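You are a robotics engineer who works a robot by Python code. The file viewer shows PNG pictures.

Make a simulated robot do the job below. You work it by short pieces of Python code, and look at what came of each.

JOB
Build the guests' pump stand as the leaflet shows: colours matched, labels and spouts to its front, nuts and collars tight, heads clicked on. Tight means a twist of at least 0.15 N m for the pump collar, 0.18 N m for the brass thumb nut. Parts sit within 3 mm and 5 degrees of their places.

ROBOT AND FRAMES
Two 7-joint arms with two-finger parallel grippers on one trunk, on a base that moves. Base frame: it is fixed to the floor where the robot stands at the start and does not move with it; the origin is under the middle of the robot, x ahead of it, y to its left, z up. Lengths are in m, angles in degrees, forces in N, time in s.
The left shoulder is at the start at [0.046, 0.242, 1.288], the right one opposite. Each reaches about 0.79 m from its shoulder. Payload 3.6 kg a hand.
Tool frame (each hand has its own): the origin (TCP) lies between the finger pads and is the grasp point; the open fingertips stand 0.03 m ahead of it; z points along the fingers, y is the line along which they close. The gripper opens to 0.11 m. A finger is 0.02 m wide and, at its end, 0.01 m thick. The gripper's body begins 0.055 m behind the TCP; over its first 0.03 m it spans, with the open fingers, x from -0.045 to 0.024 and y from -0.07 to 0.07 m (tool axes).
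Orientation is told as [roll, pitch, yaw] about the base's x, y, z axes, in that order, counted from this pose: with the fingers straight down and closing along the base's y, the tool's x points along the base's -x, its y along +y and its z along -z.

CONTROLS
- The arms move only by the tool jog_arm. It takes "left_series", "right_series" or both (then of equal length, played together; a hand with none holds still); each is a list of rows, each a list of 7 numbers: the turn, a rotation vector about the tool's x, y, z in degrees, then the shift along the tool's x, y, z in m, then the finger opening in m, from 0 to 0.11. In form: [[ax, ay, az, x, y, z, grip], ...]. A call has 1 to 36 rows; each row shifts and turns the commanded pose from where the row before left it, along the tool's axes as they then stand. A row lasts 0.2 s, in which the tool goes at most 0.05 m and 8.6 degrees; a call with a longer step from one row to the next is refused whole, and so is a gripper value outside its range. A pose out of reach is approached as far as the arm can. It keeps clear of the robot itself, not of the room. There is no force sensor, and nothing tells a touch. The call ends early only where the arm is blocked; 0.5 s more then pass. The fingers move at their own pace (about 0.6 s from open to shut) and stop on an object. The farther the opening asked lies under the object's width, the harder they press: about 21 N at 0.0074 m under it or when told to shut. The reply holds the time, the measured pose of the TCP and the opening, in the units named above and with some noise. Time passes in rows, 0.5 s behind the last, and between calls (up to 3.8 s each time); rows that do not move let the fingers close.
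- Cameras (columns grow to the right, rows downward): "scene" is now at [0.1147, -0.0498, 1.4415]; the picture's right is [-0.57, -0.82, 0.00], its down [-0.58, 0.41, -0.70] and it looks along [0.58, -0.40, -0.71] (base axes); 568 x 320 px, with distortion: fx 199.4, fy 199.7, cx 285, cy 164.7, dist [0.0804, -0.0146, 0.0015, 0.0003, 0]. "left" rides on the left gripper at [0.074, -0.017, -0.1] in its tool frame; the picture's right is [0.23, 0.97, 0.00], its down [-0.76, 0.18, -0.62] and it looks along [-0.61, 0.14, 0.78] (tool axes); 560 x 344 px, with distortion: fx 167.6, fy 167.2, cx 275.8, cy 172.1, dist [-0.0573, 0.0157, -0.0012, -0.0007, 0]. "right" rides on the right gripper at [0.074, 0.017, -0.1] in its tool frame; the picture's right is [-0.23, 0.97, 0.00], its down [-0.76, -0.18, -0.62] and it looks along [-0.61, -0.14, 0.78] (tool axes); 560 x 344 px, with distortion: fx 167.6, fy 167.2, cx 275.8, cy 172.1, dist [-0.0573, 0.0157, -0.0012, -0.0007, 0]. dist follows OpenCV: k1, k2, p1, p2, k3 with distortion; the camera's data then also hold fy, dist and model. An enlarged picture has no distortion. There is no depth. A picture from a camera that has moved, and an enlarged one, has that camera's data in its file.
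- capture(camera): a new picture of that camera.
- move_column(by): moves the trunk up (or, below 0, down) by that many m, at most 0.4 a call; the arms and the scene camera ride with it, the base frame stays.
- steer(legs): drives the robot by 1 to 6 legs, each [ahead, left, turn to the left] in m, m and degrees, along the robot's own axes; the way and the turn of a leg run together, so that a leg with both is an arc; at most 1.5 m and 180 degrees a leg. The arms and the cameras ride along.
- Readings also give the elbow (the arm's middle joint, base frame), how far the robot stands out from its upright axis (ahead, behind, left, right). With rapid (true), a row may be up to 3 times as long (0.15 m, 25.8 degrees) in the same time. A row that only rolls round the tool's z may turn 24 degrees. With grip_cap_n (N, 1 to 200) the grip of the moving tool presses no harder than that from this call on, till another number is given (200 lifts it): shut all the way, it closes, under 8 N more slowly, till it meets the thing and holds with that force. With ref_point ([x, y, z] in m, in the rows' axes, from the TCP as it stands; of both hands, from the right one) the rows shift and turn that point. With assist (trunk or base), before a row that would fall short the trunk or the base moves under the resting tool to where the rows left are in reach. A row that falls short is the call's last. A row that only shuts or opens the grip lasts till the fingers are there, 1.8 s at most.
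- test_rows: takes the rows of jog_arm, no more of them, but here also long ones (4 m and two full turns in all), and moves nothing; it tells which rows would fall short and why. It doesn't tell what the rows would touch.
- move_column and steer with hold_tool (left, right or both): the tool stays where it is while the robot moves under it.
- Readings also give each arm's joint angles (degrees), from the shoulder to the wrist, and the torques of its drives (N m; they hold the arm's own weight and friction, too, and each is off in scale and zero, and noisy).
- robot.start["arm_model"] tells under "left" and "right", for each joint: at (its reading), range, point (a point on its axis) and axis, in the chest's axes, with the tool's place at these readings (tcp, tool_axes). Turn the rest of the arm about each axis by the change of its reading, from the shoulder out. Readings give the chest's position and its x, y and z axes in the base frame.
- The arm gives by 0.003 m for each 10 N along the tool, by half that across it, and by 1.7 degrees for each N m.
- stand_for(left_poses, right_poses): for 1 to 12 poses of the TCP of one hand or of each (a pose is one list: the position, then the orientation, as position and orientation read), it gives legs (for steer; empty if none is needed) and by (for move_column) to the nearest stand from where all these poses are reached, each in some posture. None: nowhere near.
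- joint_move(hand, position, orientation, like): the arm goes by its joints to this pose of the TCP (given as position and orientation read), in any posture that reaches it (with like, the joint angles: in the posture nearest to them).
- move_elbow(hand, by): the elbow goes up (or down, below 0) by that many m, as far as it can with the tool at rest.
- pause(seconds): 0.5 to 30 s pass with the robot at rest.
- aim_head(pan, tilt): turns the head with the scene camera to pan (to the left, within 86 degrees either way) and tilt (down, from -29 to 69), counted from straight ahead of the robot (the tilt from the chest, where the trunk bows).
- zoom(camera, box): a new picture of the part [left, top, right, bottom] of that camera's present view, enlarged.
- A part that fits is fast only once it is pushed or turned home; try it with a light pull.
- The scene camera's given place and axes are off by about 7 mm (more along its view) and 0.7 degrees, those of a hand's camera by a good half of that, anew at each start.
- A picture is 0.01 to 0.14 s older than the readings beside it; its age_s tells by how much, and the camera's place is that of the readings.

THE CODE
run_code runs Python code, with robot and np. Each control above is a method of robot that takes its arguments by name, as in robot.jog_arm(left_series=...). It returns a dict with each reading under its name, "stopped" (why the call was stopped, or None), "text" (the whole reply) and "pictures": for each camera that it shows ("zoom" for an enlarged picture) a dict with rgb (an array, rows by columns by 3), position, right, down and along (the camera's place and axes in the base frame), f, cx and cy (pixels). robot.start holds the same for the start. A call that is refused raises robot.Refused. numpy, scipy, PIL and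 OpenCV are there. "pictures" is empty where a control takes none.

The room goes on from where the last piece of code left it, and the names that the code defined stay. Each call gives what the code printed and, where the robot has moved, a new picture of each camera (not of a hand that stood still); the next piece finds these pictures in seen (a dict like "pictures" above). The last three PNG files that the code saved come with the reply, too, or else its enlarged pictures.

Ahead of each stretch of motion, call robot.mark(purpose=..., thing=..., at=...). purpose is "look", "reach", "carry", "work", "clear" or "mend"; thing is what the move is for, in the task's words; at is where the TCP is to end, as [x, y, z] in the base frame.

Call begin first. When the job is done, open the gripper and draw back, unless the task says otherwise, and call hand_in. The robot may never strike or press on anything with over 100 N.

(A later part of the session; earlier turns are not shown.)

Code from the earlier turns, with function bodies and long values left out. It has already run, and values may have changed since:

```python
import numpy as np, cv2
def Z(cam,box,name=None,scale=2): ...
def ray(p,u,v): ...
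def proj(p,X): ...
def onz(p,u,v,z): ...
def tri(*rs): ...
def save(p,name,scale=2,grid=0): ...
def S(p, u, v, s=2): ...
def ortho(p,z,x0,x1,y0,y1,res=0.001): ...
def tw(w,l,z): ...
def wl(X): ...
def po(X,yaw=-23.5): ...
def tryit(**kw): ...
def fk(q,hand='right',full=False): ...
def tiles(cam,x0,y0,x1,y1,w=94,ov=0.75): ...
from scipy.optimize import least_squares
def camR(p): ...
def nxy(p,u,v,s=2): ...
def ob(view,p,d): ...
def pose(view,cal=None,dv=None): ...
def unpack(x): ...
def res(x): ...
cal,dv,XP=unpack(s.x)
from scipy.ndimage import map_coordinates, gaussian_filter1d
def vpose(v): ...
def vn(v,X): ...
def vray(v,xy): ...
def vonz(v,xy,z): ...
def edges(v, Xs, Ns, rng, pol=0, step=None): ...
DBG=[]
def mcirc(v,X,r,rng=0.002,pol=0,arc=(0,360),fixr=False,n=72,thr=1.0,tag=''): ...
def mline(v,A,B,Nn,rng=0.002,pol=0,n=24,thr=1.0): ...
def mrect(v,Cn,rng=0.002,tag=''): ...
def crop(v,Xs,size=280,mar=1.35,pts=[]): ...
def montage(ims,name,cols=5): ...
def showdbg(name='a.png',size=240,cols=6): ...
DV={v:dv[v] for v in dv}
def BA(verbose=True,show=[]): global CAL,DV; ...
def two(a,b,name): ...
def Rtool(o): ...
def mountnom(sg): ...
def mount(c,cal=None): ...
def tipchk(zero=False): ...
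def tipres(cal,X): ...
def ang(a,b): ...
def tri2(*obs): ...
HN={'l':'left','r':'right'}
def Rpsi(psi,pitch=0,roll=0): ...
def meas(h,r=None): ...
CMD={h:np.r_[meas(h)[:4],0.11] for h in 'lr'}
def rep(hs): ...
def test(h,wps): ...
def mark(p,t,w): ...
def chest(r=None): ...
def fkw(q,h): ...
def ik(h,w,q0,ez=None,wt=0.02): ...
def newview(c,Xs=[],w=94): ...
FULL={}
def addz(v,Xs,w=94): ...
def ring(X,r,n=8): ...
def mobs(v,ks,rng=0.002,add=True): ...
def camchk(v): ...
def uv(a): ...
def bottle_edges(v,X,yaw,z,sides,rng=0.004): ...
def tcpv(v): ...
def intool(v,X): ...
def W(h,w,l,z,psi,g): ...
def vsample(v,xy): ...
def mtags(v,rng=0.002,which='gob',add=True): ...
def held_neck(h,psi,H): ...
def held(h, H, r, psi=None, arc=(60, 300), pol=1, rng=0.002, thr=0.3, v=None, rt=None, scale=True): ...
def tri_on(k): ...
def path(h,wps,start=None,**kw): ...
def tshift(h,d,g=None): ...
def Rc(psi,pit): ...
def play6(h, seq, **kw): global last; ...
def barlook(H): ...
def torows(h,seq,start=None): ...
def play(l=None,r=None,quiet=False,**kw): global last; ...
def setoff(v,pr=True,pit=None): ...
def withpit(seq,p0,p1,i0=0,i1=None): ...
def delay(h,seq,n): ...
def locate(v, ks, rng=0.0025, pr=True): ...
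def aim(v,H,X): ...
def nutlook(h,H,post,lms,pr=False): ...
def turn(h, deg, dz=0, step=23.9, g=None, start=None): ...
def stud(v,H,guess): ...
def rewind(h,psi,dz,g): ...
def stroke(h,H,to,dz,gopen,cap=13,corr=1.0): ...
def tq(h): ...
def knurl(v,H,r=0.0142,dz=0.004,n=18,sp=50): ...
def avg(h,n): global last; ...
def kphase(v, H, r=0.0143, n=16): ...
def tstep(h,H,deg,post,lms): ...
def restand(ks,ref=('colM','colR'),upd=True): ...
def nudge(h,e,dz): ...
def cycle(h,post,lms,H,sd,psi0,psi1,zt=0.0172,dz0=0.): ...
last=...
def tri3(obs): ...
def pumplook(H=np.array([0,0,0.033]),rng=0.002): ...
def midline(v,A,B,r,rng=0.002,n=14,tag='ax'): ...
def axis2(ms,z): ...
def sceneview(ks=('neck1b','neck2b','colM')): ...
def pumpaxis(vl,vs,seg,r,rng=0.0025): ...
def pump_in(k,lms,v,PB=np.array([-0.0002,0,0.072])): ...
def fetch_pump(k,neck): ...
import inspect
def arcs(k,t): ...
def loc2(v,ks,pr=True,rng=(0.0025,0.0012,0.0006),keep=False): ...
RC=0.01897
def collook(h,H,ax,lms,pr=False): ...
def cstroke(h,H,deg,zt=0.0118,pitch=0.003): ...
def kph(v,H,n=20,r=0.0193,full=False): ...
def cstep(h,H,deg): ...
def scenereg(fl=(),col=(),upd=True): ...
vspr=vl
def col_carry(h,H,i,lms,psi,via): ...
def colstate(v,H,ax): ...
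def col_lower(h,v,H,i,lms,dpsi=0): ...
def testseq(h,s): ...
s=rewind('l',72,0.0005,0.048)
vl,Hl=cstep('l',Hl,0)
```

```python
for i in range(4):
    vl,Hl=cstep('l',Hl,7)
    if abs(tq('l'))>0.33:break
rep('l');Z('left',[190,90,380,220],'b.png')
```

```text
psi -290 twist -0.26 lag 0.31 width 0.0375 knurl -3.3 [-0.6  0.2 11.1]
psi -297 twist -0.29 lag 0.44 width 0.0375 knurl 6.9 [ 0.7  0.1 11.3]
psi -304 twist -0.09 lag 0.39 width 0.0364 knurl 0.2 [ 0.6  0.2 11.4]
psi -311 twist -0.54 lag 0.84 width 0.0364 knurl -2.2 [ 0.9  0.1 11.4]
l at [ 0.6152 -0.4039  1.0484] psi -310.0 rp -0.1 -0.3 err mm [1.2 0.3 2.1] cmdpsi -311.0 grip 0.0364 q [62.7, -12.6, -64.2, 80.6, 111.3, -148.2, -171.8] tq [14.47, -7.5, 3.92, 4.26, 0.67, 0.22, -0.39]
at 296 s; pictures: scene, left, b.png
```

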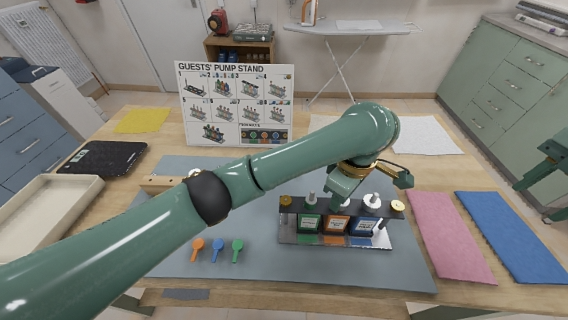

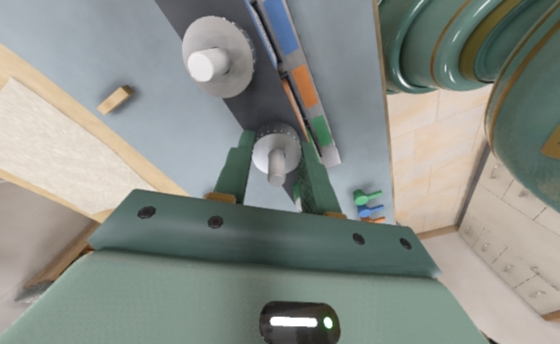

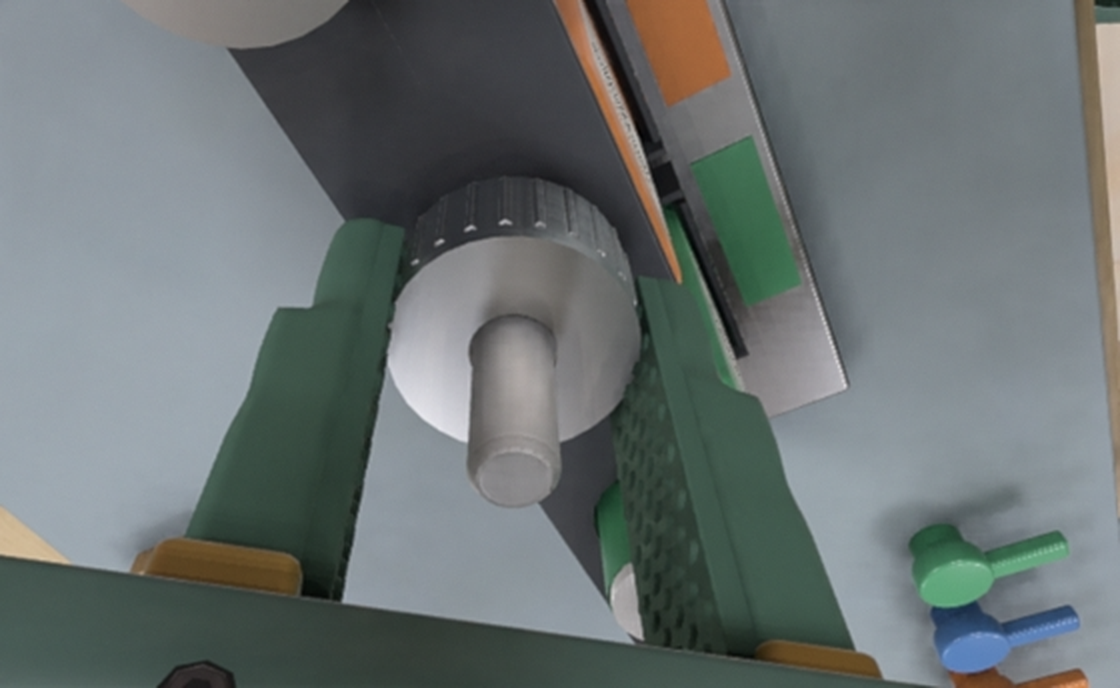

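```python
DBG.clear()
c=CMD['l'].copy();c[4]=0.05;cl=wl(XP['colL']);hv=[cl[0]+0.001,cl[1],0.985,0,0.054]
mark('clear','grey collar',[c[0],c[1],1.13])
s=np.vstack([[c],path('l',[[c[0],c[1],1.135,c[3]+25,0.054],[cl[0],cl[1],1.10,-25,0.054],hv],start=c,blend=[0.025,0.06],om=19)])
print(len(s),np.abs(np.diff(s[:,3])).max())
print(robot.test_rows(left_series=torows('l',np.c_[s,np.zeros(len(s))]))['text'])
mark('reach','grey collar',[cl[0],cl[1],0.928])
play(l=s,rapid=True)
vl=newview('l');X=XP['colL'];addz(vl,ring(X,.024));m=mcirc(vl,X,RC,0.004,0,thr=.5,tag='colL');print(wl(m['X']),m['r'],m['inl'])
p,Rt=tcpv(vl);t,_=vpose(vl);Xc=t+(m['X']-t)*RC/m['r'];e=wl(Xc-p);print(e*1000);setoff(vl)
vs=scenereg((1,),(2,3));showdbg();Z('scene',[270,175,420,255],'b.png')
```

```text
22 18.79764959780519
every row is in reach
t 301.4 rows 22
l at [0.7741 0.0374 0.9876] psi 0.3 rp 0.0 0.1 err mm [-1.9  1.8  2.6] cmdpsi 0.0 grip 0.0543 q [93.5, 42.6, -110.8, 72.2, 120.0, -82.7, 52.9] tq [18.39, -1.08, 5.64, -1.0, 0.12, 0.07, 0.17]
[0.7768 0.0363 0.9159] 0.01906301929613391 0.9444444444444444
[  1.7838  -0.258  -71.611 ]
l75 true-cmd mm [-1.28  0.9   3.31] deg [0.1  0.02 0.27]
nutL2 moved [0.09 0.15 0.  ] r 13.98 inl 0.78
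nutR2 moved [0.08 0.07 0.  ] r 14.06 inl 1.00
fl1 moved [0.09 0.13 0.  ] 1.0
c2 moved [-0.02  0.09  0.  ] r 18.98 inl 0.92 [ 0.6139 -0.4064  1.0363]
c3 moved [0.09 0.02 0.  ] r 19.01 inl 0.96 [ 0.6138 -0.4761  1.0363]
at 301 s; pictures: scene, left, a.png, b.png
```

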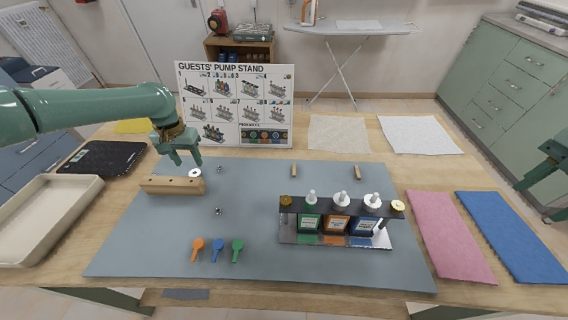

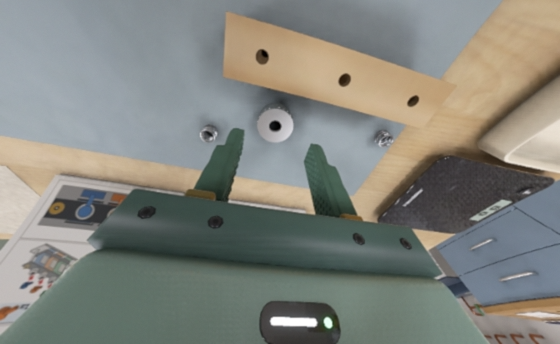

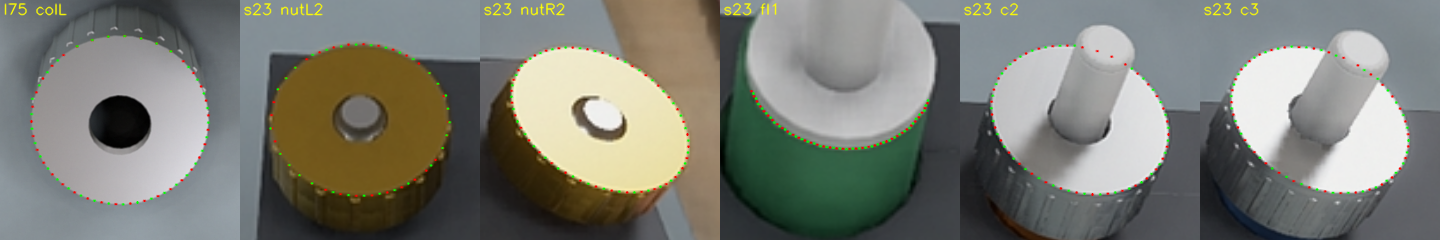

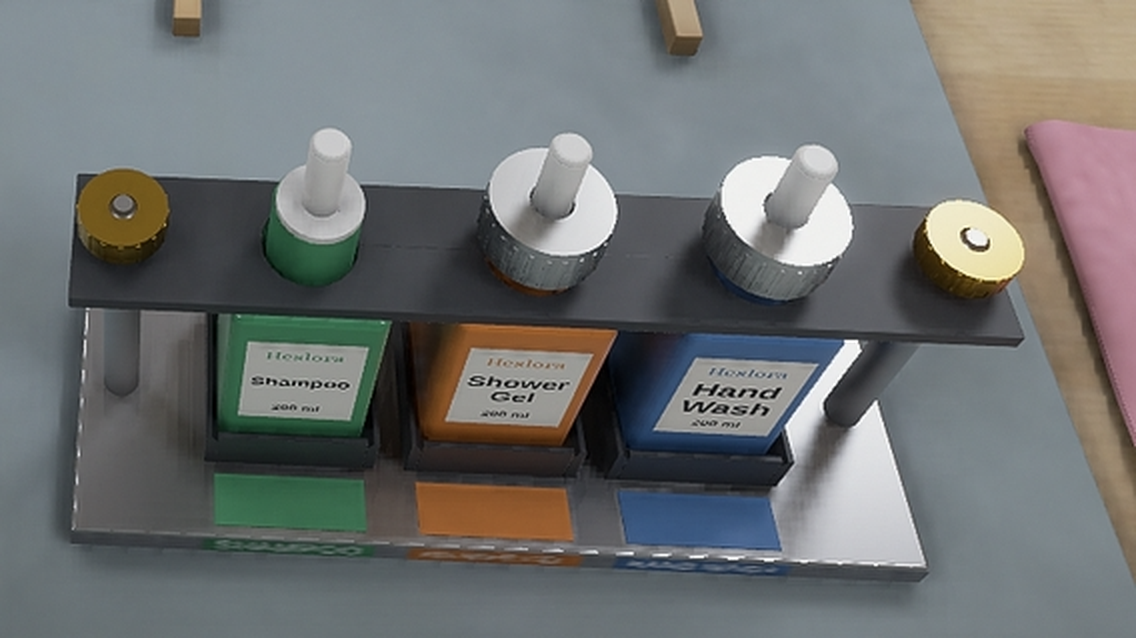

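```python
DBG.clear()
addz(vl,ring(tw(0.805,-0.03,0.91),.015));addz(vl,ring(tw(0.765,0.175,0.91),.015));vspr2=vl
a=CMD['l']+[e[0],e[1],e[2]+0.0127,0,0]
play(l=path('l',[a],v=0.02,vend=0.008),quiet=True)
vl,Hl=held('l',np.array([0,0,0.0125]),RC,arc=(0,360),pol=0,rng=0.003,thr=1)
addz(vl,ring(tw(0.805,-0.03,0.91),.015));addz(vl,ring(tw(0.765,0.175,0.91),.015));vspr3=vl
assert np.abs(Hl[:2]).max()<0.003
s=wl(XP['st1'])
test('l',[[0.776,0.036,1.01,0,0],[0.68,-0.18,1.128,35,0],[s[0],s[1],1.125,55,0],[s[0],s[1],1.05,72,0],[s[0],s[1],1.05,-300,0]])
vl,Hl=col_carry('l',Hl,1,['c3','c2','fl1','nutL2'],50,[[0.68,-0.18,1.128,35,0]]);showdbg()
```

```text
in tool mm [ 0.71 -0.33 12.21] r 18.97 inl 1.00 at [0.7752 0.0363 0.9166]
every row is in reach
0.0374
t 307.1 rows 18
l at [ 0.6118 -0.3382  1.1038] psi 50.1 rp 0.0 0.0 err mm [-1.  -2.   0.8] cmdpsi 50.0 grip 0.0374 q [120.7, -0.6, -116.7, 96.2, 137.4, -74.3, 155.0] tq [16.93, 2.41, 5.22, -2.65, -0.05, 0.24, 0.22]
   c2 inl 0.88 med 0.02;   fl1 inl 1.00 med 0.06;   fl1 inl 0.15 med -0.18;   nutL2 inl 0.27 med 0.09;
  view shift [-0.76 -2.34  0.07]
in tool mm [ 0.12  0.16 12.04] r 18.97 inl 0.97 at [ 0.6115 -0.3393  1.0927]
  lm 2.2 collar top over flange top 59.42 off axis [-1.04 -2.63] tcp-cmd [-1.17 -3.13  1.73]
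at 307 s; pictures: scene, left, a.png
```

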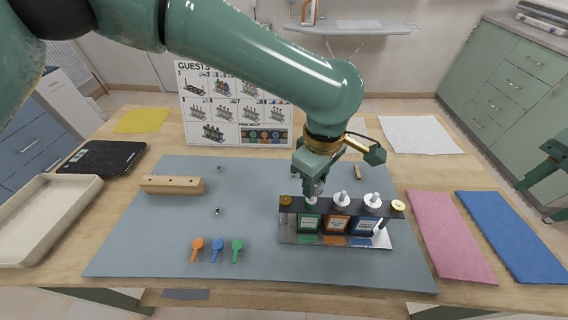

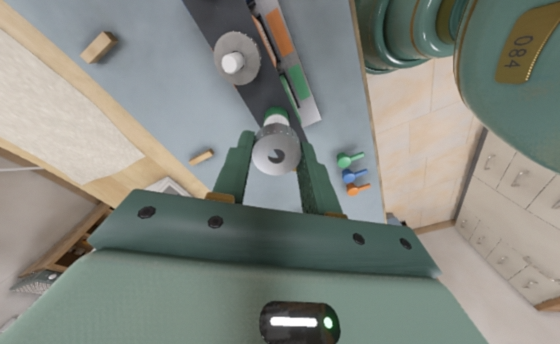

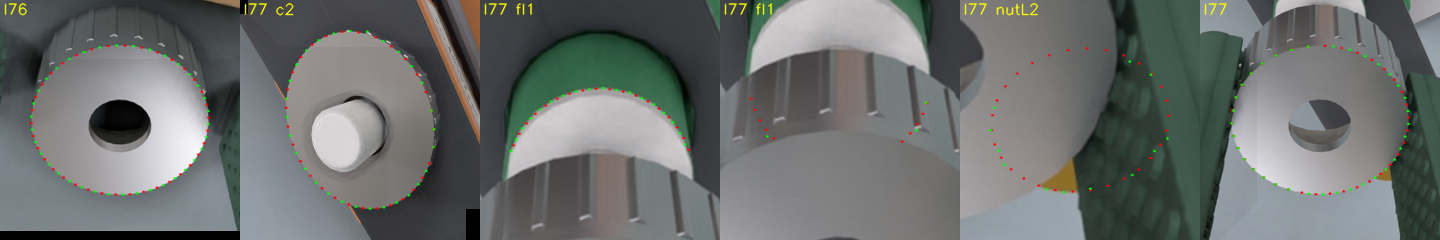

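```python
DBG.clear()
vl,Hl,ok=col_lower('l',vl,Hl,1,['c2'],dpsi=18);print(ok);showdbg();Z('left',[190,90,380,220],'b.png')
```

```text
in tool mm [ 0.28  0.16 11.84] r 18.97 inl 0.93 at [ 0.6139 -0.3376  1.0696]
  lm 1.2 collar top over flange top 36.33 off axis [ 1.38 -0.86] tcp-cmd [ 0.51 -3.3   1.65]
too far off
False
at 308 s; pictures: scene, left, a.png, b.png
```

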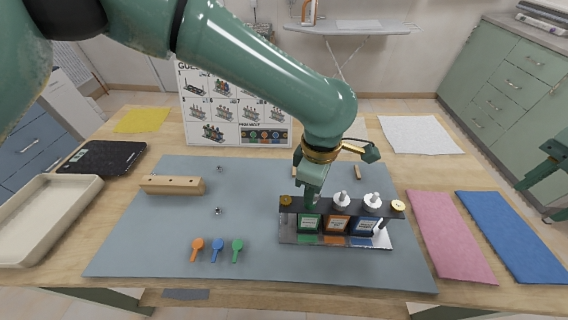

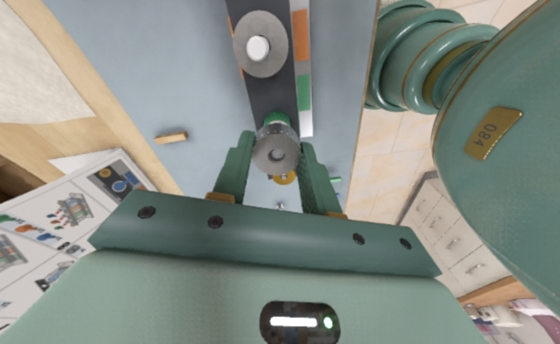

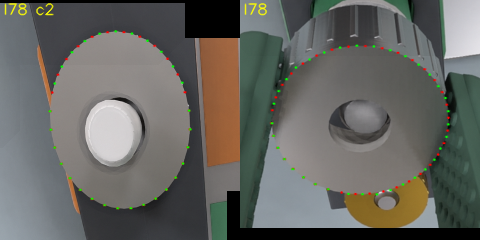

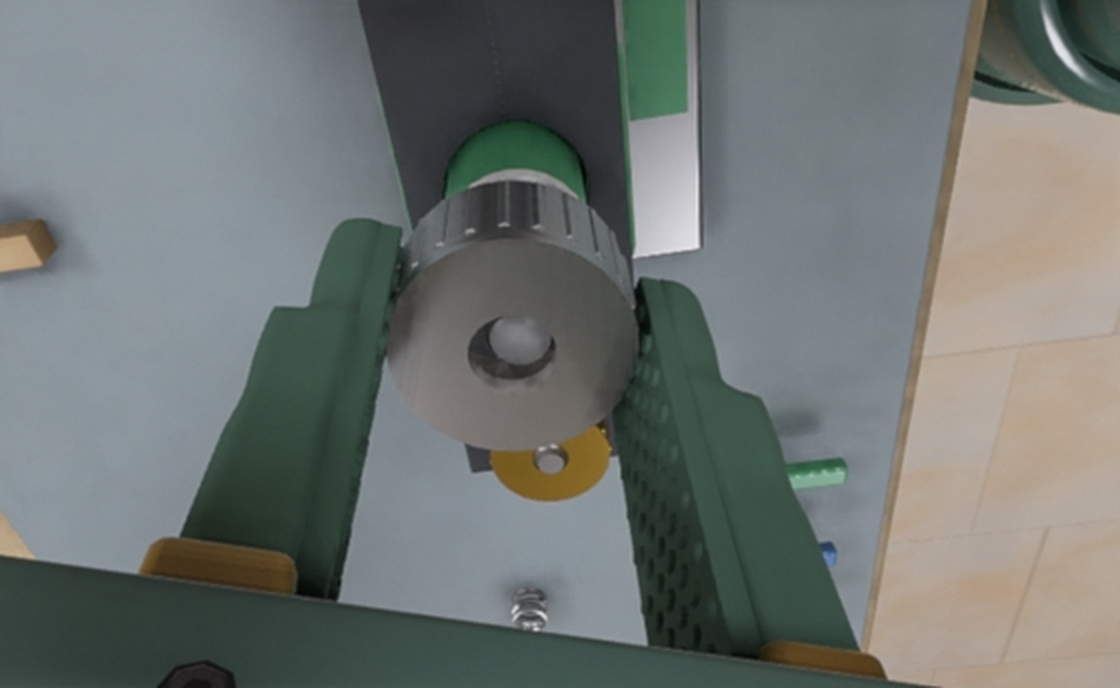

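```python
DBG.clear()
e=colstate(vl,Hl,'fl1');nudge('l',-e*0.7,-0.002)
vl,Hl=collook('l',Hl,'fl1',['c2']);e=colstate(vl,Hl,'fl1')
if np.hypot(*e[:2])<0.0012:
    c=CMD['l']+[-e[0]*.5,-e[1]*.5,0,0,0]
    play(l=[c+[0,0,-d,0,0] for d in (0.0015,0.004,0.007,0.010)],quiet=True)
    vl,H2=collook('l',Hl,'fl1',['c2']);e=colstate(vl,H2,'fl1')
    if abs(H2[2]-Hl[2])<0.001 and e[2]<0.027:
        c=CMD['l']+[-e[0]*.4,-e[1]*.4,0,0,0];D=e[2]-0.0105
        play(l=[c+[0,0,-D*f,0,0] for f in (.22,.44,.66,.86,1)])
        vl,Hl=collook('l',H2,'fl1',['c2'])
showdbg();Z('left',[190,90,380,220],'b.png')
```

```text
in tool mm [ 0.28  0.16 11.85] r 18.97 inl 0.92 at [ 0.6127 -0.3369  1.068 ]
  lm 1.2 collar top over flange top 34.72 off axis [ 0.15 -0.17] tcp-cmd [ 0.26 -3.21  2.05]
in tool mm [ 0.23  0.17 11.94] r 18.97 inl 0.96 at [ 0.6121 -0.3358  1.0568]
  lm 1.1 collar top over flange top 23.55 off axis [-0.41  0.9 ] tcp-cmd [-0.26 -2.26  0.97]
t 311.3 rows 5
l at [ 0.6131 -0.3357  1.0571] psi 68.3 rp 0.0 0.0 err mm [ 0.3 -1.9  2.4] cmdpsi 68.0 grip 0.0374 q [118.9, -3.8, -123.7, 96.1, 133.6, -64.8, 170.2] tq [14.74, 1.86, 3.16, -0.78, 0.12, -0.02, 0.13]
in tool mm [ 0.09  0.19 12.23] r 18.97 inl 0.86 at [ 0.6128 -0.3362  1.0451]
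  lm 1.1 collar top over flange top 11.84 off axis [0.29 0.47] tcp-cmd [ 0.23 -2.45  2.61]
at 311 s; pictures: scene, left, a.png, b.png
```

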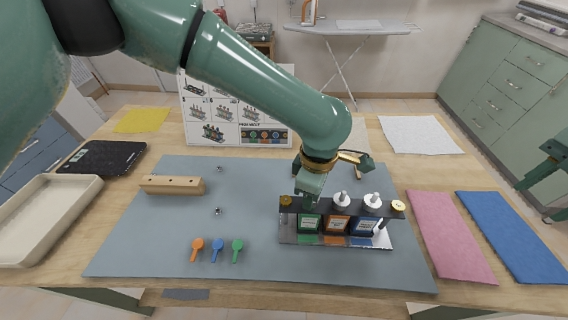

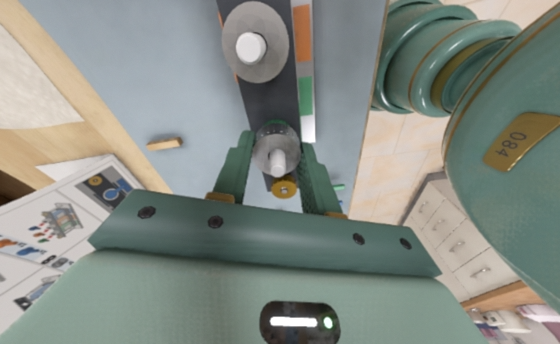

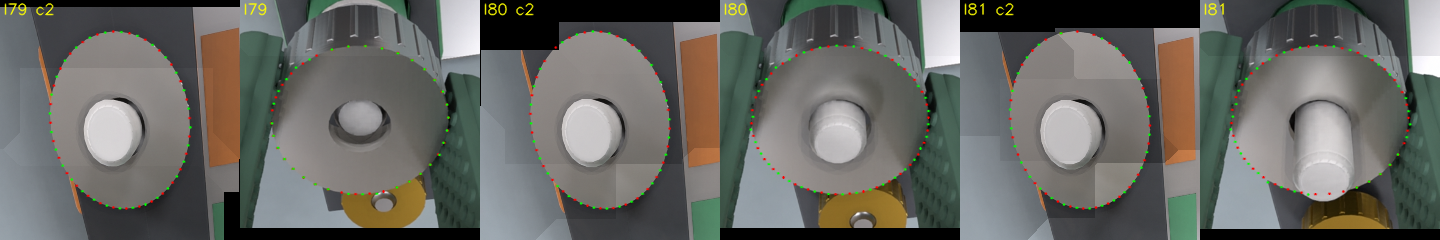

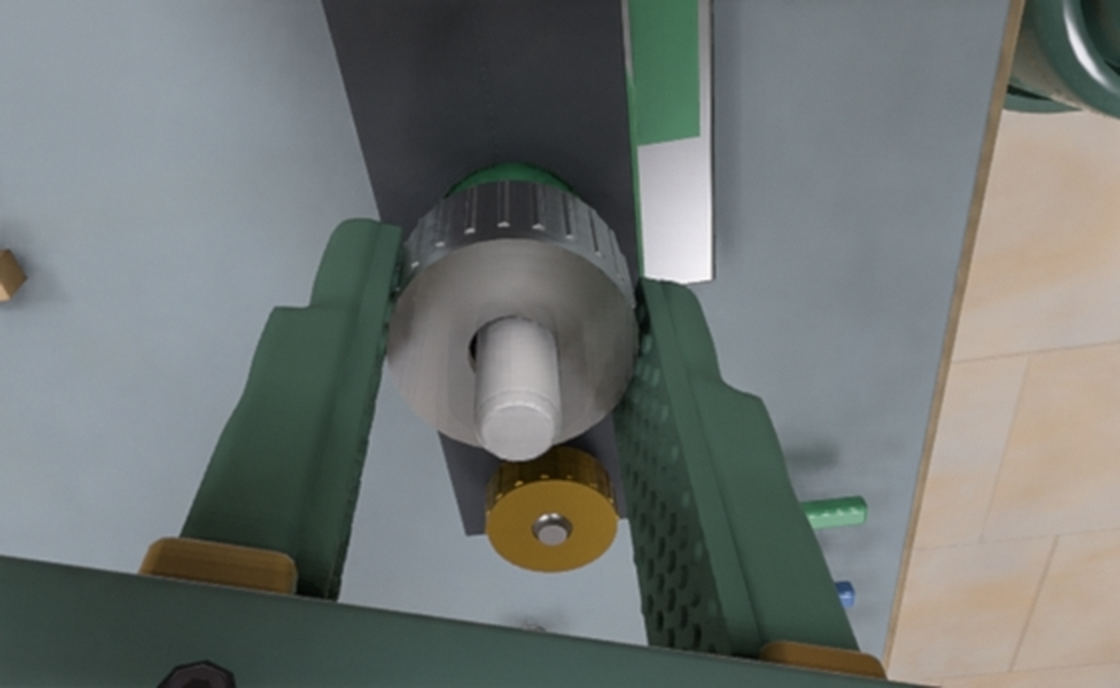

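```python
DBG.clear()
s=turn('l',372,dz=-0.0035);r_=testseq('l',s);print(r_);assert r_.startswith('every')
mark('work','grey collar',CMD['l']+[0,0,-0.009,0,0])
play(l=s)
vl,Hl=collook('l',Hl,'fl1',['c2']);print('twist',tq('l'))
assert colstate(vl,Hl,'fl1')[2]<0.0100
play(l=rewind('l',68,0.001,0.048),quiet=True)
vl,Hl=collook('l',Hl,'fl1',['c2'])
assert np.abs(Hl[:2]).max()<0.0025
cstroke('l',Hl,372)
vl,Hl=collook('l',Hl*[0,0,1],'fl1',['c2']);print('twist',tq('l'));showdbg()
```

```text
every row is in reach
t 315.5 rows 19
l at [ 0.6123 -0.3339  1.0545] psi -303.4 rp -0.1 -0.3 err mm [-0.5 -0.2  3.3] cmdpsi -304.0 grip 0.0374 q [67.8, 2.3, -69.6, 95.8, 119.5, -142.2, -163.5] tq [13.63, -4.36, 3.86, 2.78, 0.53, 0.49, 0.05]
in tool mm [ 0.04  0.16 12.18] r 18.97 inl 0.83 at [ 0.6131 -0.3363  1.0422]
  lm 1.1 collar top over flange top 8.98 off axis [0.59 0.41] tcp-cmd [ 0.44 -2.64  3.2 ]
twist -0.09499999999999999
in tool mm [-0.23 -0.16 10.97] r 18.97 inl 0.82 at [ 0.6129 -0.3362  1.0419]
  lm 1.1 collar top over flange top 8.63 off axis [0.41 0.5 ] tcp-cmd [-0.02 -2.6   0.63]
t 324.6 rows 21
l at [ 0.6116 -0.335   1.0506] psi -303.9 rp 0.1 0.1 err mm [-1.3 -1.3  0.9] cmdpsi -304.0 grip 0.0364 q [67.4, 2.6, -69.8, 95.7, 118.3, -140.8, -165.4] tq [17.73, -3.0, 6.01, 3.2, -0.18, -0.39, 0.08]
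in tool mm [-0.14  0.19 11.38] r 18.97 inl 0.76 at [ 0.613  -0.3362  1.0388]
  lm 1.2 collar top over flange top 5.54 off axis [0.49 0.54] tcp-cmd [ 0.2  -2.67  0.48]
twist -0.06499999999999999
at 325 s; pictures: scene, left, a.png
```

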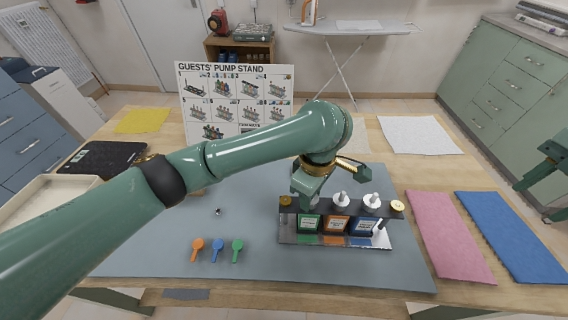

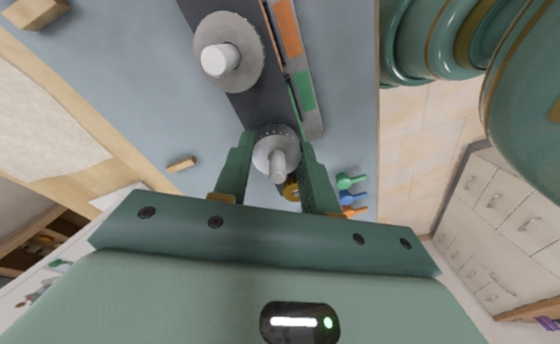

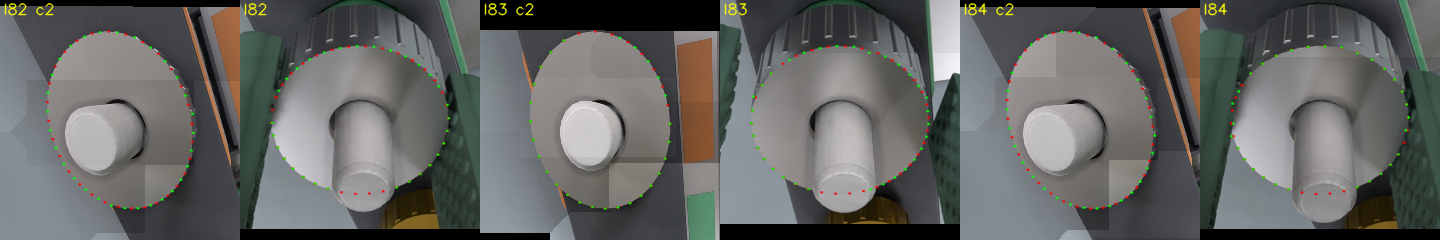

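```python
DBG.clear()
play(l=rewind('l',66,0.0,0.048),quiet=True)
vl,Hl=collook('l',Hl,'fl1',['c2'])
assert np.abs(Hl[:2]).max()<0.0025
cstroke('l',Hl,338)
vl,Hl=collook('l',Hl*[0,0,1],'fl1',['c2']);vl,Hl=cstep('l',Hl,0);tw_=[tq('l')]
for i in range(5):
    if min(tw_)<-0.36 or sum(x<-0.25 for x in tw_)>=2:break
    vl,Hl=cstep('l',Hl,7);tw_.append(tq('l'))
rep('l');Z('left',[190,90,380,220],'b.png')
```

```text
in tool mm [-0.07 -0.87 10.66] r 18.97 inl 0.83 at [ 0.6129 -0.3362  1.039 ]
  lm 1.1 collar top over flange top 5.77 off axis [0.4  0.46] tcp-cmd [-0.81 -2.26 -0.03]
t 333.7 rows 19
l at [ 0.6128 -0.3348  1.0486] psi -272.2 rp 0.0 -0.1 err mm [-0.5 -1.   0.9] cmdpsi -272.0 grip 0.0368 q [71.5, 3.9, -74.5, 95.8, 117.0, -133.0, -137.0] tq [16.26, -2.03, 5.53, 2.24, -0.28, -0.49, 0.04]
in tool mm [-0.33  0.18 12.36] r 18.97 inl 0.81 at [ 0.613  -0.3362  1.036 ]
  lm 1.0 collar top over flange top 2.78 off axis [0.44 0.53] tcp-cmd [-0.19 -2.69  0.71]
psi -272 twist -0.10 lag -0.16 width 0.0368 knurl 5.2 [-0.3  0.2 12.3]
psi -279 twist -0.11 lag 0.45 width 0.0368 knurl 4.4 [-0.4  0.2 12.3]
psi -286 twist -0.30 lag 0.68 width 0.0364 knurl -0.4 [-0.5  0.2 12.2]
psi -293 twist -0.54 lag 1.28 width 0.0365 knurl -1.7 [-0.7  0.2 12.3]
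l at [ 0.613  -0.3353  1.0485] psi -291.7 rp 0.0 -0.1 err mm [-0.3 -1.4  0.8] cmdpsi -293.0 grip 0.0365 q [68.5, 2.9, -71.4, 95.6, 117.4, -138.1, -154.3] tq [16.62, -4.69, 5.89, 3.71, 0.41, -0.08, -0.39]
at 335 s; pictures: scene, left, b.png
```

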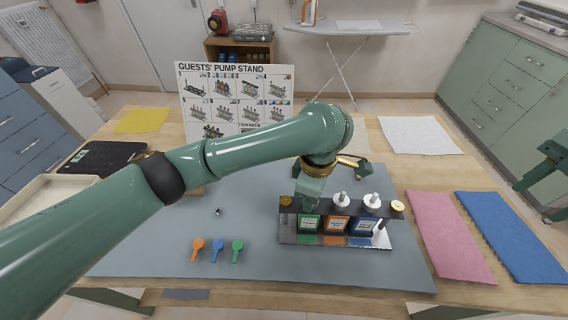

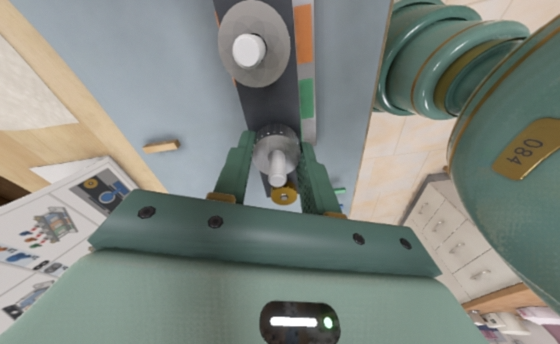

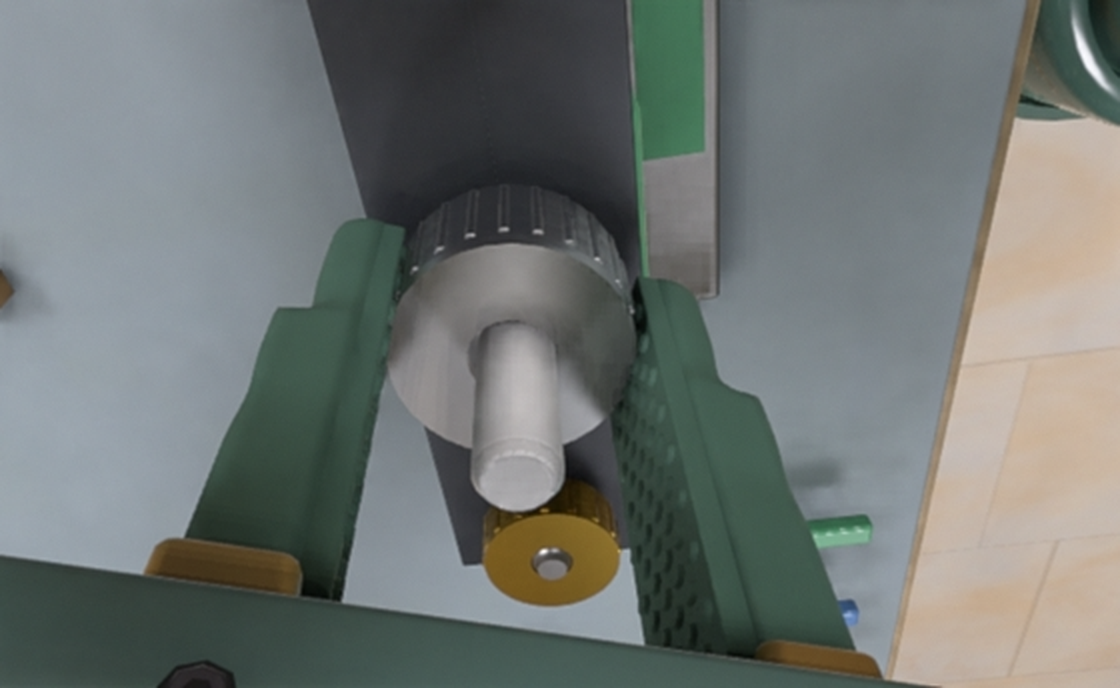

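```python
DBG.clear()
from PIL import Image,ImageDraw
def rect(v,X,half=0.016,n=400):
    g=np.linspace(half,-half,n);Wd,Ld=np.meshgrid(g,g,indexing='ij')
    P=X+Wd[...,None]*tw(1,0,0)+Ld[...,None]*tw(0,1,0)
    I=np.nan_to_num(vsample(v,vn(v,P.reshape(-1,3)).reshape(n,n,2))).clip(0,255).astype(np.uint8);im=Image.fromarray(I);d=ImageDraw.Draw(im)
    for k in np.arange(-0.015,0.0151,0.005):
        u=(half-k)/(2*half)*(n-1);d.line([(u,0),(u,8)],fill=(255,255,0));d.line([(0,u),(8,u)],fill=(255,255,0))
    d.line([(n/2-5,n/2),(n/2+5,n/2)],fill=(255,0,0));d.line([(n/2,n/2-5),(n/2,n/2+5)],fill=(255,0,0));d.text((12,12),v,fill=(255,255,0));return np.array(im)
vs=newview('s');DV[vs]=DV['s11'].copy();SA=tw(0.64,-0.075,0.912);SB=tw(0.805,-0.03,0.912);SC=tw(0.765,0.175,0.912)
addz(vs,ring(SA,.015))
Image.fromarray(np.vstack([np.hstack([rect(vs,SA),rect(vspr,SA),rect(vspr2,SB)]),np.hstack([rect(vspr3,SB),rect(vspr2,SC),rect(vspr3,SC)])])).save('a.png')
for v in (vs,vspr,vspr2,vspr3):print(v,wl(vpose(v)[0]))
```

```text
s24 [ 0.3523 -0.2855  1.4379]
l60 [ 0.6137 -0.1494  1.0227]
l75 [0.7042 0.0196 1.0841]
l76 [0.7058 0.02   1.0248]
at 335 s; pictures: a.png
```

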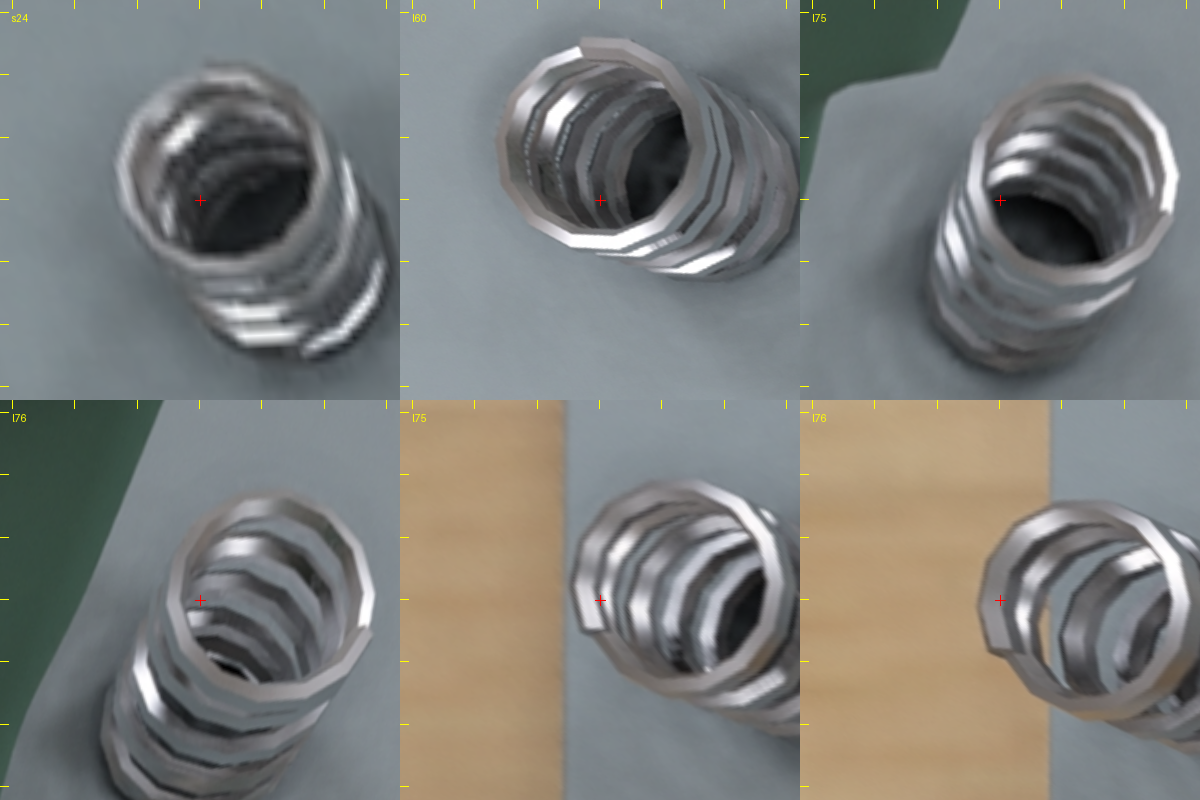

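```python
SP={'A':tw(0.6428,-0.0769,0.912),'B':tw(0.805,-0.0366,0.912),'C':tw(0.7643,0.168,0.912)}
p=FULL['s23']
for uv in [(187,144),(292,147),(174,62),(293,64)]:
    print(uv,[wl(vonz('s23',np.atleast_2d(nxy(p,*uv)),z)[0]) for z in (0.894,1.0,1.15)])
a=wl(SP['A']);b=wl(SP['B']);c=wl(SP['C'])
s1,s2,s3=[wl(XP['st%d'%i]) for i in (1,2,3)]
test('l',[[0.613,-0.334,1.12,-280,0],[a[0],a[1],1.05,-180,0],[a[0],a[1],0.927,-180,0],[a[0],a[1],1.05,-180,0],[0.63,-0.25,1.12,-180,0],[s3[0],s3[1],1.12,-180,0],[s3[0],s3[1],1.066,-180,0],[s3[0],s3[1],1.12,-180,0],[b[0],b[1],1.05,-180,0],[b[0],b[1],0.927,-180,0],[b[0],b[1],1.05,-180,0],[s2[0],s2[1],1.12,-180,0],[s2[0],s2[1],1.066,-180,0],[s2[0],s2[1],1.12,-180,0],[c[0],c[1],1.05,-180,0],[c[0],c[1],0.927,-180,0]])
```

```text
(187, 144) [array([1.5805, 0.981 , 0.894 ]), array([1.3405, 0.7336, 1.    ]), array([1.0008, 0.3835, 1.15  ])]
(292, 147) [array([1.5763, 0.64  , 0.894 ]), array([1.3371, 0.4592, 1.    ]), array([0.9986, 0.2034, 1.15  ])]
(174, 62) [array([2.4412, 1.6535, 0.894 ]), array([2.033 , 1.2747, 1.    ]), array([1.4554, 0.7386, 1.15  ])]
(293, 64) [array([2.4417, 1.0883, 0.894 ]), array([2.0334, 0.82  , 1.    ]), array([1.4556, 0.4402, 1.15  ])]
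every row is in reach
at 335 s; pictures: scene
```

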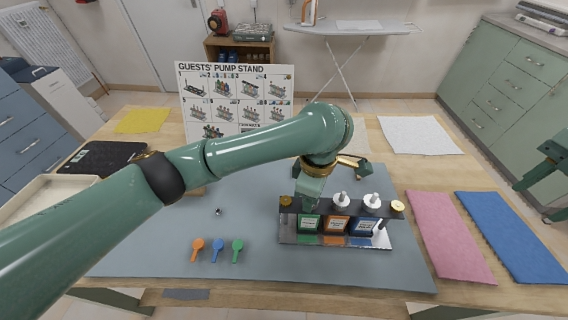

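```python
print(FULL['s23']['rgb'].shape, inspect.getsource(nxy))
p=seen['scene']
for uv in [(187,144),(292,147),(174,62),(293,64),(239,198)]:
    print(uv,[wl(vonz(vs,np.atleast_2d(nxy(p,*uv)),z)[0]) for z in (0.894,1.1,1.15)])
```

```text
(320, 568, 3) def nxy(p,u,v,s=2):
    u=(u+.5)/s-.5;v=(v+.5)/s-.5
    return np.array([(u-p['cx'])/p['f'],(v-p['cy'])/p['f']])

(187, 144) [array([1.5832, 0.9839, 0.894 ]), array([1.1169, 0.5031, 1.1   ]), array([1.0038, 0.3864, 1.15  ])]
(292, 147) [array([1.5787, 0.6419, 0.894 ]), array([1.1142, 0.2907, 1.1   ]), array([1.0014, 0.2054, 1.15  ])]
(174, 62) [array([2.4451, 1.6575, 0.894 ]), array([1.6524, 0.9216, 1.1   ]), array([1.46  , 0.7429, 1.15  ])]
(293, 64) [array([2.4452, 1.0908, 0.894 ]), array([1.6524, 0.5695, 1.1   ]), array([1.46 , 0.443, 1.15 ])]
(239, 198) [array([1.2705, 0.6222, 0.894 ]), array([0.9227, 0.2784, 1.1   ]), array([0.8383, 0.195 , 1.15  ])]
at 335 s; pictures: none, as the robot has not moved
```

```python
for uv in [(187,144),(292,147),(174,62),(293,64),(239,198)]:
    print(uv,[wl(vonz(vs,np.atleast_2d(nxy(p,*uv,s=1)),z)[0]) for z in (0.894,1.1,1.15)])
```

```text
(187, 144) [array([0.94  , 0.1368, 0.894 ]), array([ 0.7174, -0.0232,  1.1   ]), array([ 0.6633, -0.062 ,  1.15  ])]
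(292, 147) [array([ 0.9423, -0.2892,  0.894 ]), array([ 0.7188, -0.2878,  1.1   ]), array([ 0.6646, -0.2874,  1.15  ])]
(174, 62) [array([1.7633, 0.5401, 0.894 ]), array([1.2288, 0.2274, 1.1   ]), array([1.0991, 0.1515, 1.15  ])]
(293, 64) [array([ 1.7717, -0.2789,  0.894 ]), array([ 1.234 , -0.2814,  1.1   ]), array([ 1.1036, -0.282 ,  1.15  ])]
(239, 198) [array([ 0.6949, -0.1249,  0.894 ]), array([ 0.5651, -0.1857,  1.1   ]), array([ 0.5336, -0.2005,  1.15  ])]
at 335 s; pictures: none, as the robot has not moved
```

```python
DBG.clear()
RS=0.0084
def spr_see(v,X,rng=0.003):
    addz(v,ring(X,.013));t,_=vpose(v);az=np.degrees(np.arctan2(*wl(t-X)[[1,0]]))
    m=mcirc(v,X,RS,rng,0,thr=.5,arc=(az+80,az+280),fixr=True,tag='spring');return m
def goto_spring(k,psi,g0):
    c=CMD['l'].copy();c[4]=g0;s=wl(SP[k]);hv=[s[0]+0.001,s[1]+0.0005,0.975,psi,0.036]
    mark('reach','spring',[s[0],s[1],0.9285])
    sq=np.vstack([[c],path('l',[[c[0],c[1],1.125,c[3]+(psi-c[3])*.15,max(g0,0.036)],[s[0],s[1],1.10 if k!='A' else 1.11,psi,0.036],hv],start=c,blend=[0.02,0.05])])
    play(l=sq);v=newview('l');m=spr_see(v,SP[k]);p,Rt=tcpv(v);e=wl(m['X']-p);print(wl(m['X']),m['inl'],e*1000);return v,m,e
vl,m,e=goto_spring('A',-180,0.05)
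vs=scenereg((),(1,2,3));showdbg();Z('scene',[270,175,420,255],'b.png')
```

```text
t 340.2 rows 20
l at [ 0.6415 -0.0772  0.9752] psi -179.9 rp -0.1 -0.1 err mm [-2.3 -0.8  0.2] cmdpsi -180.0 grip 0.0366 q [69.7, 48.2, -82.4, 110.9, 103.6, -103.7, -84.8] tq [14.68, 1.5, 5.65, 1.88, 0.0, 0.15, 0.09]
[ 0.6463 -0.0751  0.912 ] 0.3888888888888889 [  4.4962   2.0706 -64.253 ]
nutL2 moved [-0.24  0.16  0.  ] r 13.97 inl 0.83
nutR2 moved [-0.11  0.2   0.  ] r 14.06 inl 1.00
c1 moved [0.17 0.64 0.  ] r 18.92 inl 0.90 [ 0.6127 -0.3361  1.0363]
c2 moved [-0.18  0.16  0.  ] r 18.98 inl 0.92 [ 0.6137 -0.4063  1.0363]
c3 moved [-0.1  0.2  0. ] r 19.03 inl 0.93 [ 0.6137 -0.4759  1.0363]
at 340 s; pictures: scene, left, a.png, b.png
```

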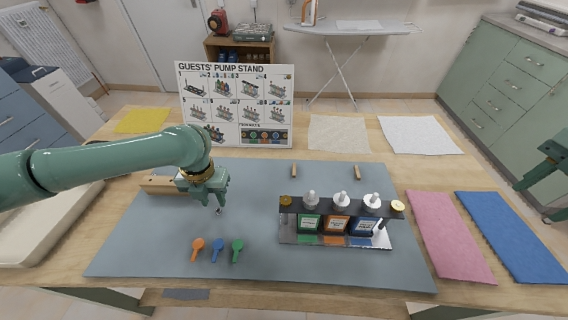

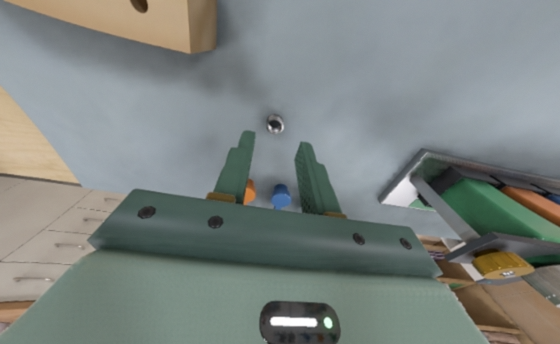

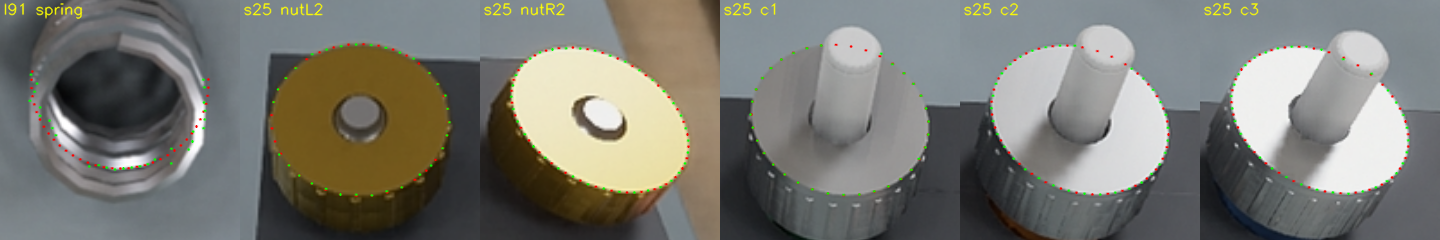

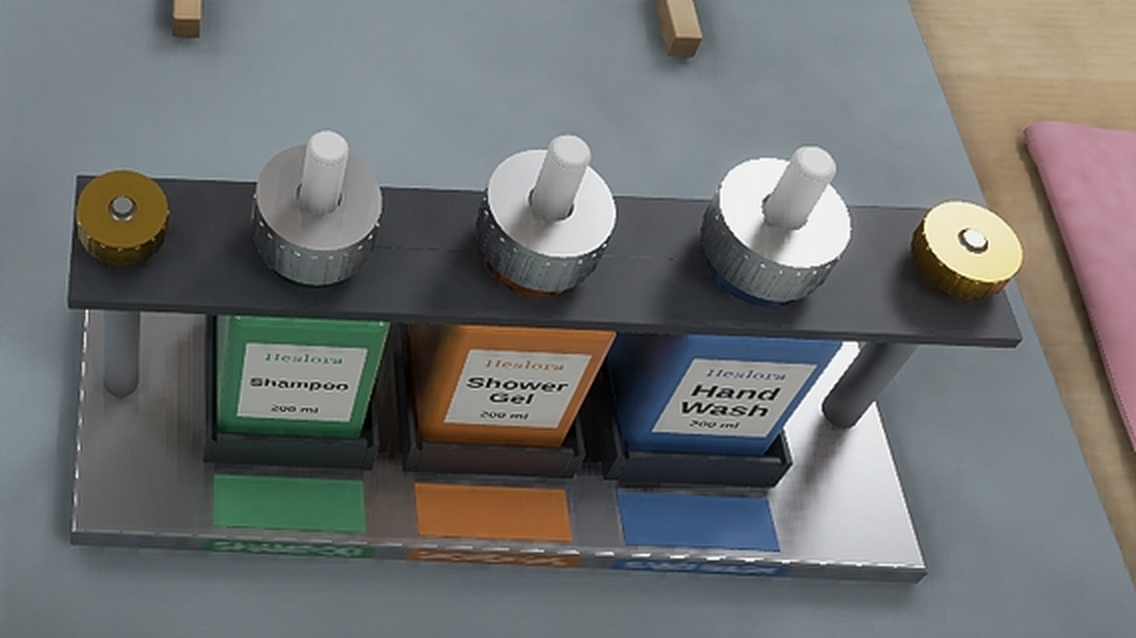

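```python
DBG.clear()
def outer(v,Xs,Ns,rin,rout,thr=1.2):
    t,_=vpose(v);step=np.linalg.norm(Xs.mean(0)-t)/3000;s=np.arange(-rin,rout,step)
    I=vsample(v,vn(v,(Xs[:,None]+Ns[:,None]*s[None,:,None]).reshape(-1,3)).reshape(len(Xs),len(s),2));ok=~np.isnan(I).any((1,2));I=np.nan_to_num(I)
    m=np.linalg.norm(gaussian_filter1d(I,2.0,axis=1,order=1,mode='nearest'),axis=2);off=np.full(len(Xs),np.nan)
    for i in np.where(ok)[0]:
        pk=[j for j in range(2,len(s)-4) if m[i,j]>thr and m[i,j]>=m[i,j-1] and m[i,j]>=m[i,j+1]]
        if pk:off[i]=s[pk[-1]]
    return off
def spr_see(v,X,rng=0.004,fixr=True,span=80,pr=False):
    addz(v,ring(X,.014));t,_=vpose(v);X=np.array(X,float);r=RS
    az=np.arctan2(*(t-X)[[1,0]]);a=az+np.pi+np.radians(np.linspace(-span,span,60));N=np.c_[np.cos(a),np.sin(a),0*a]
    for rg in (rng,rng*.5,0.0008):
        off=outer(v,X+N*r,N,rg,rg);ok=~np.isnan(off)
        if ok.sum()<12:return None
        Q=(X+N*(r+off)[:,None])[ok];f=lambda p:(np.linalg.norm(Q[:,:2]-p[:2],axis=1)-(RS if fixr else p[2]))*1000
        s=least_squares(f,np.r_[X[:2],r],loss='cauchy',f_scale=.2,x_scale=.001);X=np.r_[s.x[:2],X[2]];r=RS if fixr else s.x[2]
    DBG.append((v,X+N*r,Q,'spring'));return dict(X=X,r=r,inl=(np.abs(f(s.x))<.35).sum()/60)
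m=spr_see(vl,SP['A']);print(wl(m['X']),m['inl']);m2=spr_see(vl,m['X'],0.001,fixr=False);print(wl(m2['X']),m2['r'],m2['inl'])
m3=spr_see(vs,SP['A'],0.002);print('scene',wl(m3['X']),m3['inl'])
p,Rt=tcpv(vl);e=wl(m['X']-p);print(e*1000)
for i in (1,2,3):
    X=XP['c%d'%i]+[0,0,1.0626-1.0363];addz(vs,ring(X,.01));t,_=vpose(vs);az=np.degrees(np.arctan2(*wl(t-X)[[1,0]]))
    s=mcirc(vs,X,0.00597,0.001,-1,thr=.3,tag='st',arc=(az+100,az+260),fixr=True);print(i,(wl(s['X']-X)*1000).round(2),s['inl'],wl(s['X']));XP['sx%d'%i]=s['X']
showdbg()
```

```text
[ 0.6427 -0.0756  0.912 ] 0.9333333333333333
[ 0.6429 -0.0756  0.912 ] 0.008574122197483752 0.9666666666666667
scene [ 0.6418 -0.0768  0.912 ] 0.43333333333333335
[  0.8737   1.5786 -64.253 ]
1 [-0.79  0.01  0.  ] 1.0 [ 0.6119 -0.3361  1.0626]
2 [0.12 0.1  0.  ] 1.0 [ 0.6138 -0.4062  1.0626]
3 [-0.61 -0.09  0.  ] 1.0 [ 0.6131 -0.476   1.0626]
at 340 s; pictures: a.png
```

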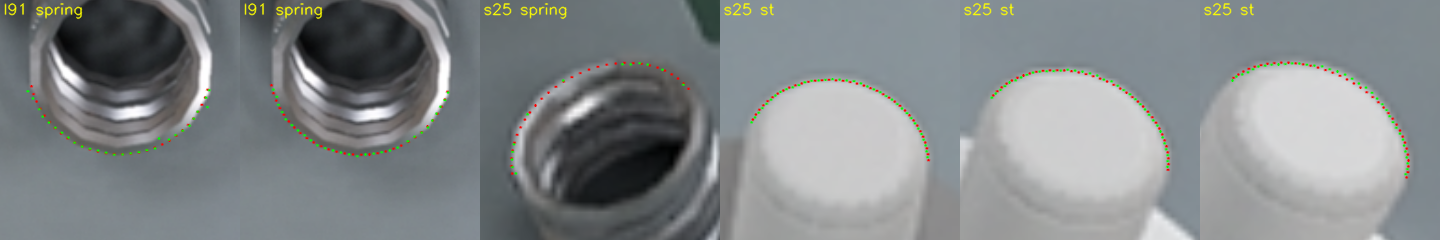

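```python
DBG.clear();RS=0.0085
a=CMD['l']+[e[0]*.8,e[1]*.7,e[2]+0.0162,0,0]
play(l=path('l',[a],v=0.018,vend=0.007))
vl=newview('l');m=spr_see(vl,m['X'],0.003);Hs=intool(vl,m['X']);print(Hs*1000,m['inl']);setoff(vl)
vs=newview('s');DV[vs]=DV['s11'].copy()
showdbg();Z('left',[235,115,325,185],'b.png');Z('scene',[195,190,245,222],'c.png')
```

```text
t 341.5 rows 4
l at [ 0.6426 -0.0767  0.9289] psi -179.9 rp -0.1 0.0 err mm [-1.9 -1.4  2. ] cmdpsi -180.0 grip 0.0366 q [63.8, 46.3, -82.7, 106.1, 95.8, -98.2, -89.4] tq [14.57, 0.54, 5.64, 2.62, 0.01, 0.22, 0.07]
[ 0.0557 -1.0581 16.2866] 0.8666666666666667
l92 true-cmd mm [-0.66 -1.39  1.34] deg [0.11 0.09 0.05]
at 341 s; pictures: scene, left, a.png, b.png, c.png
```

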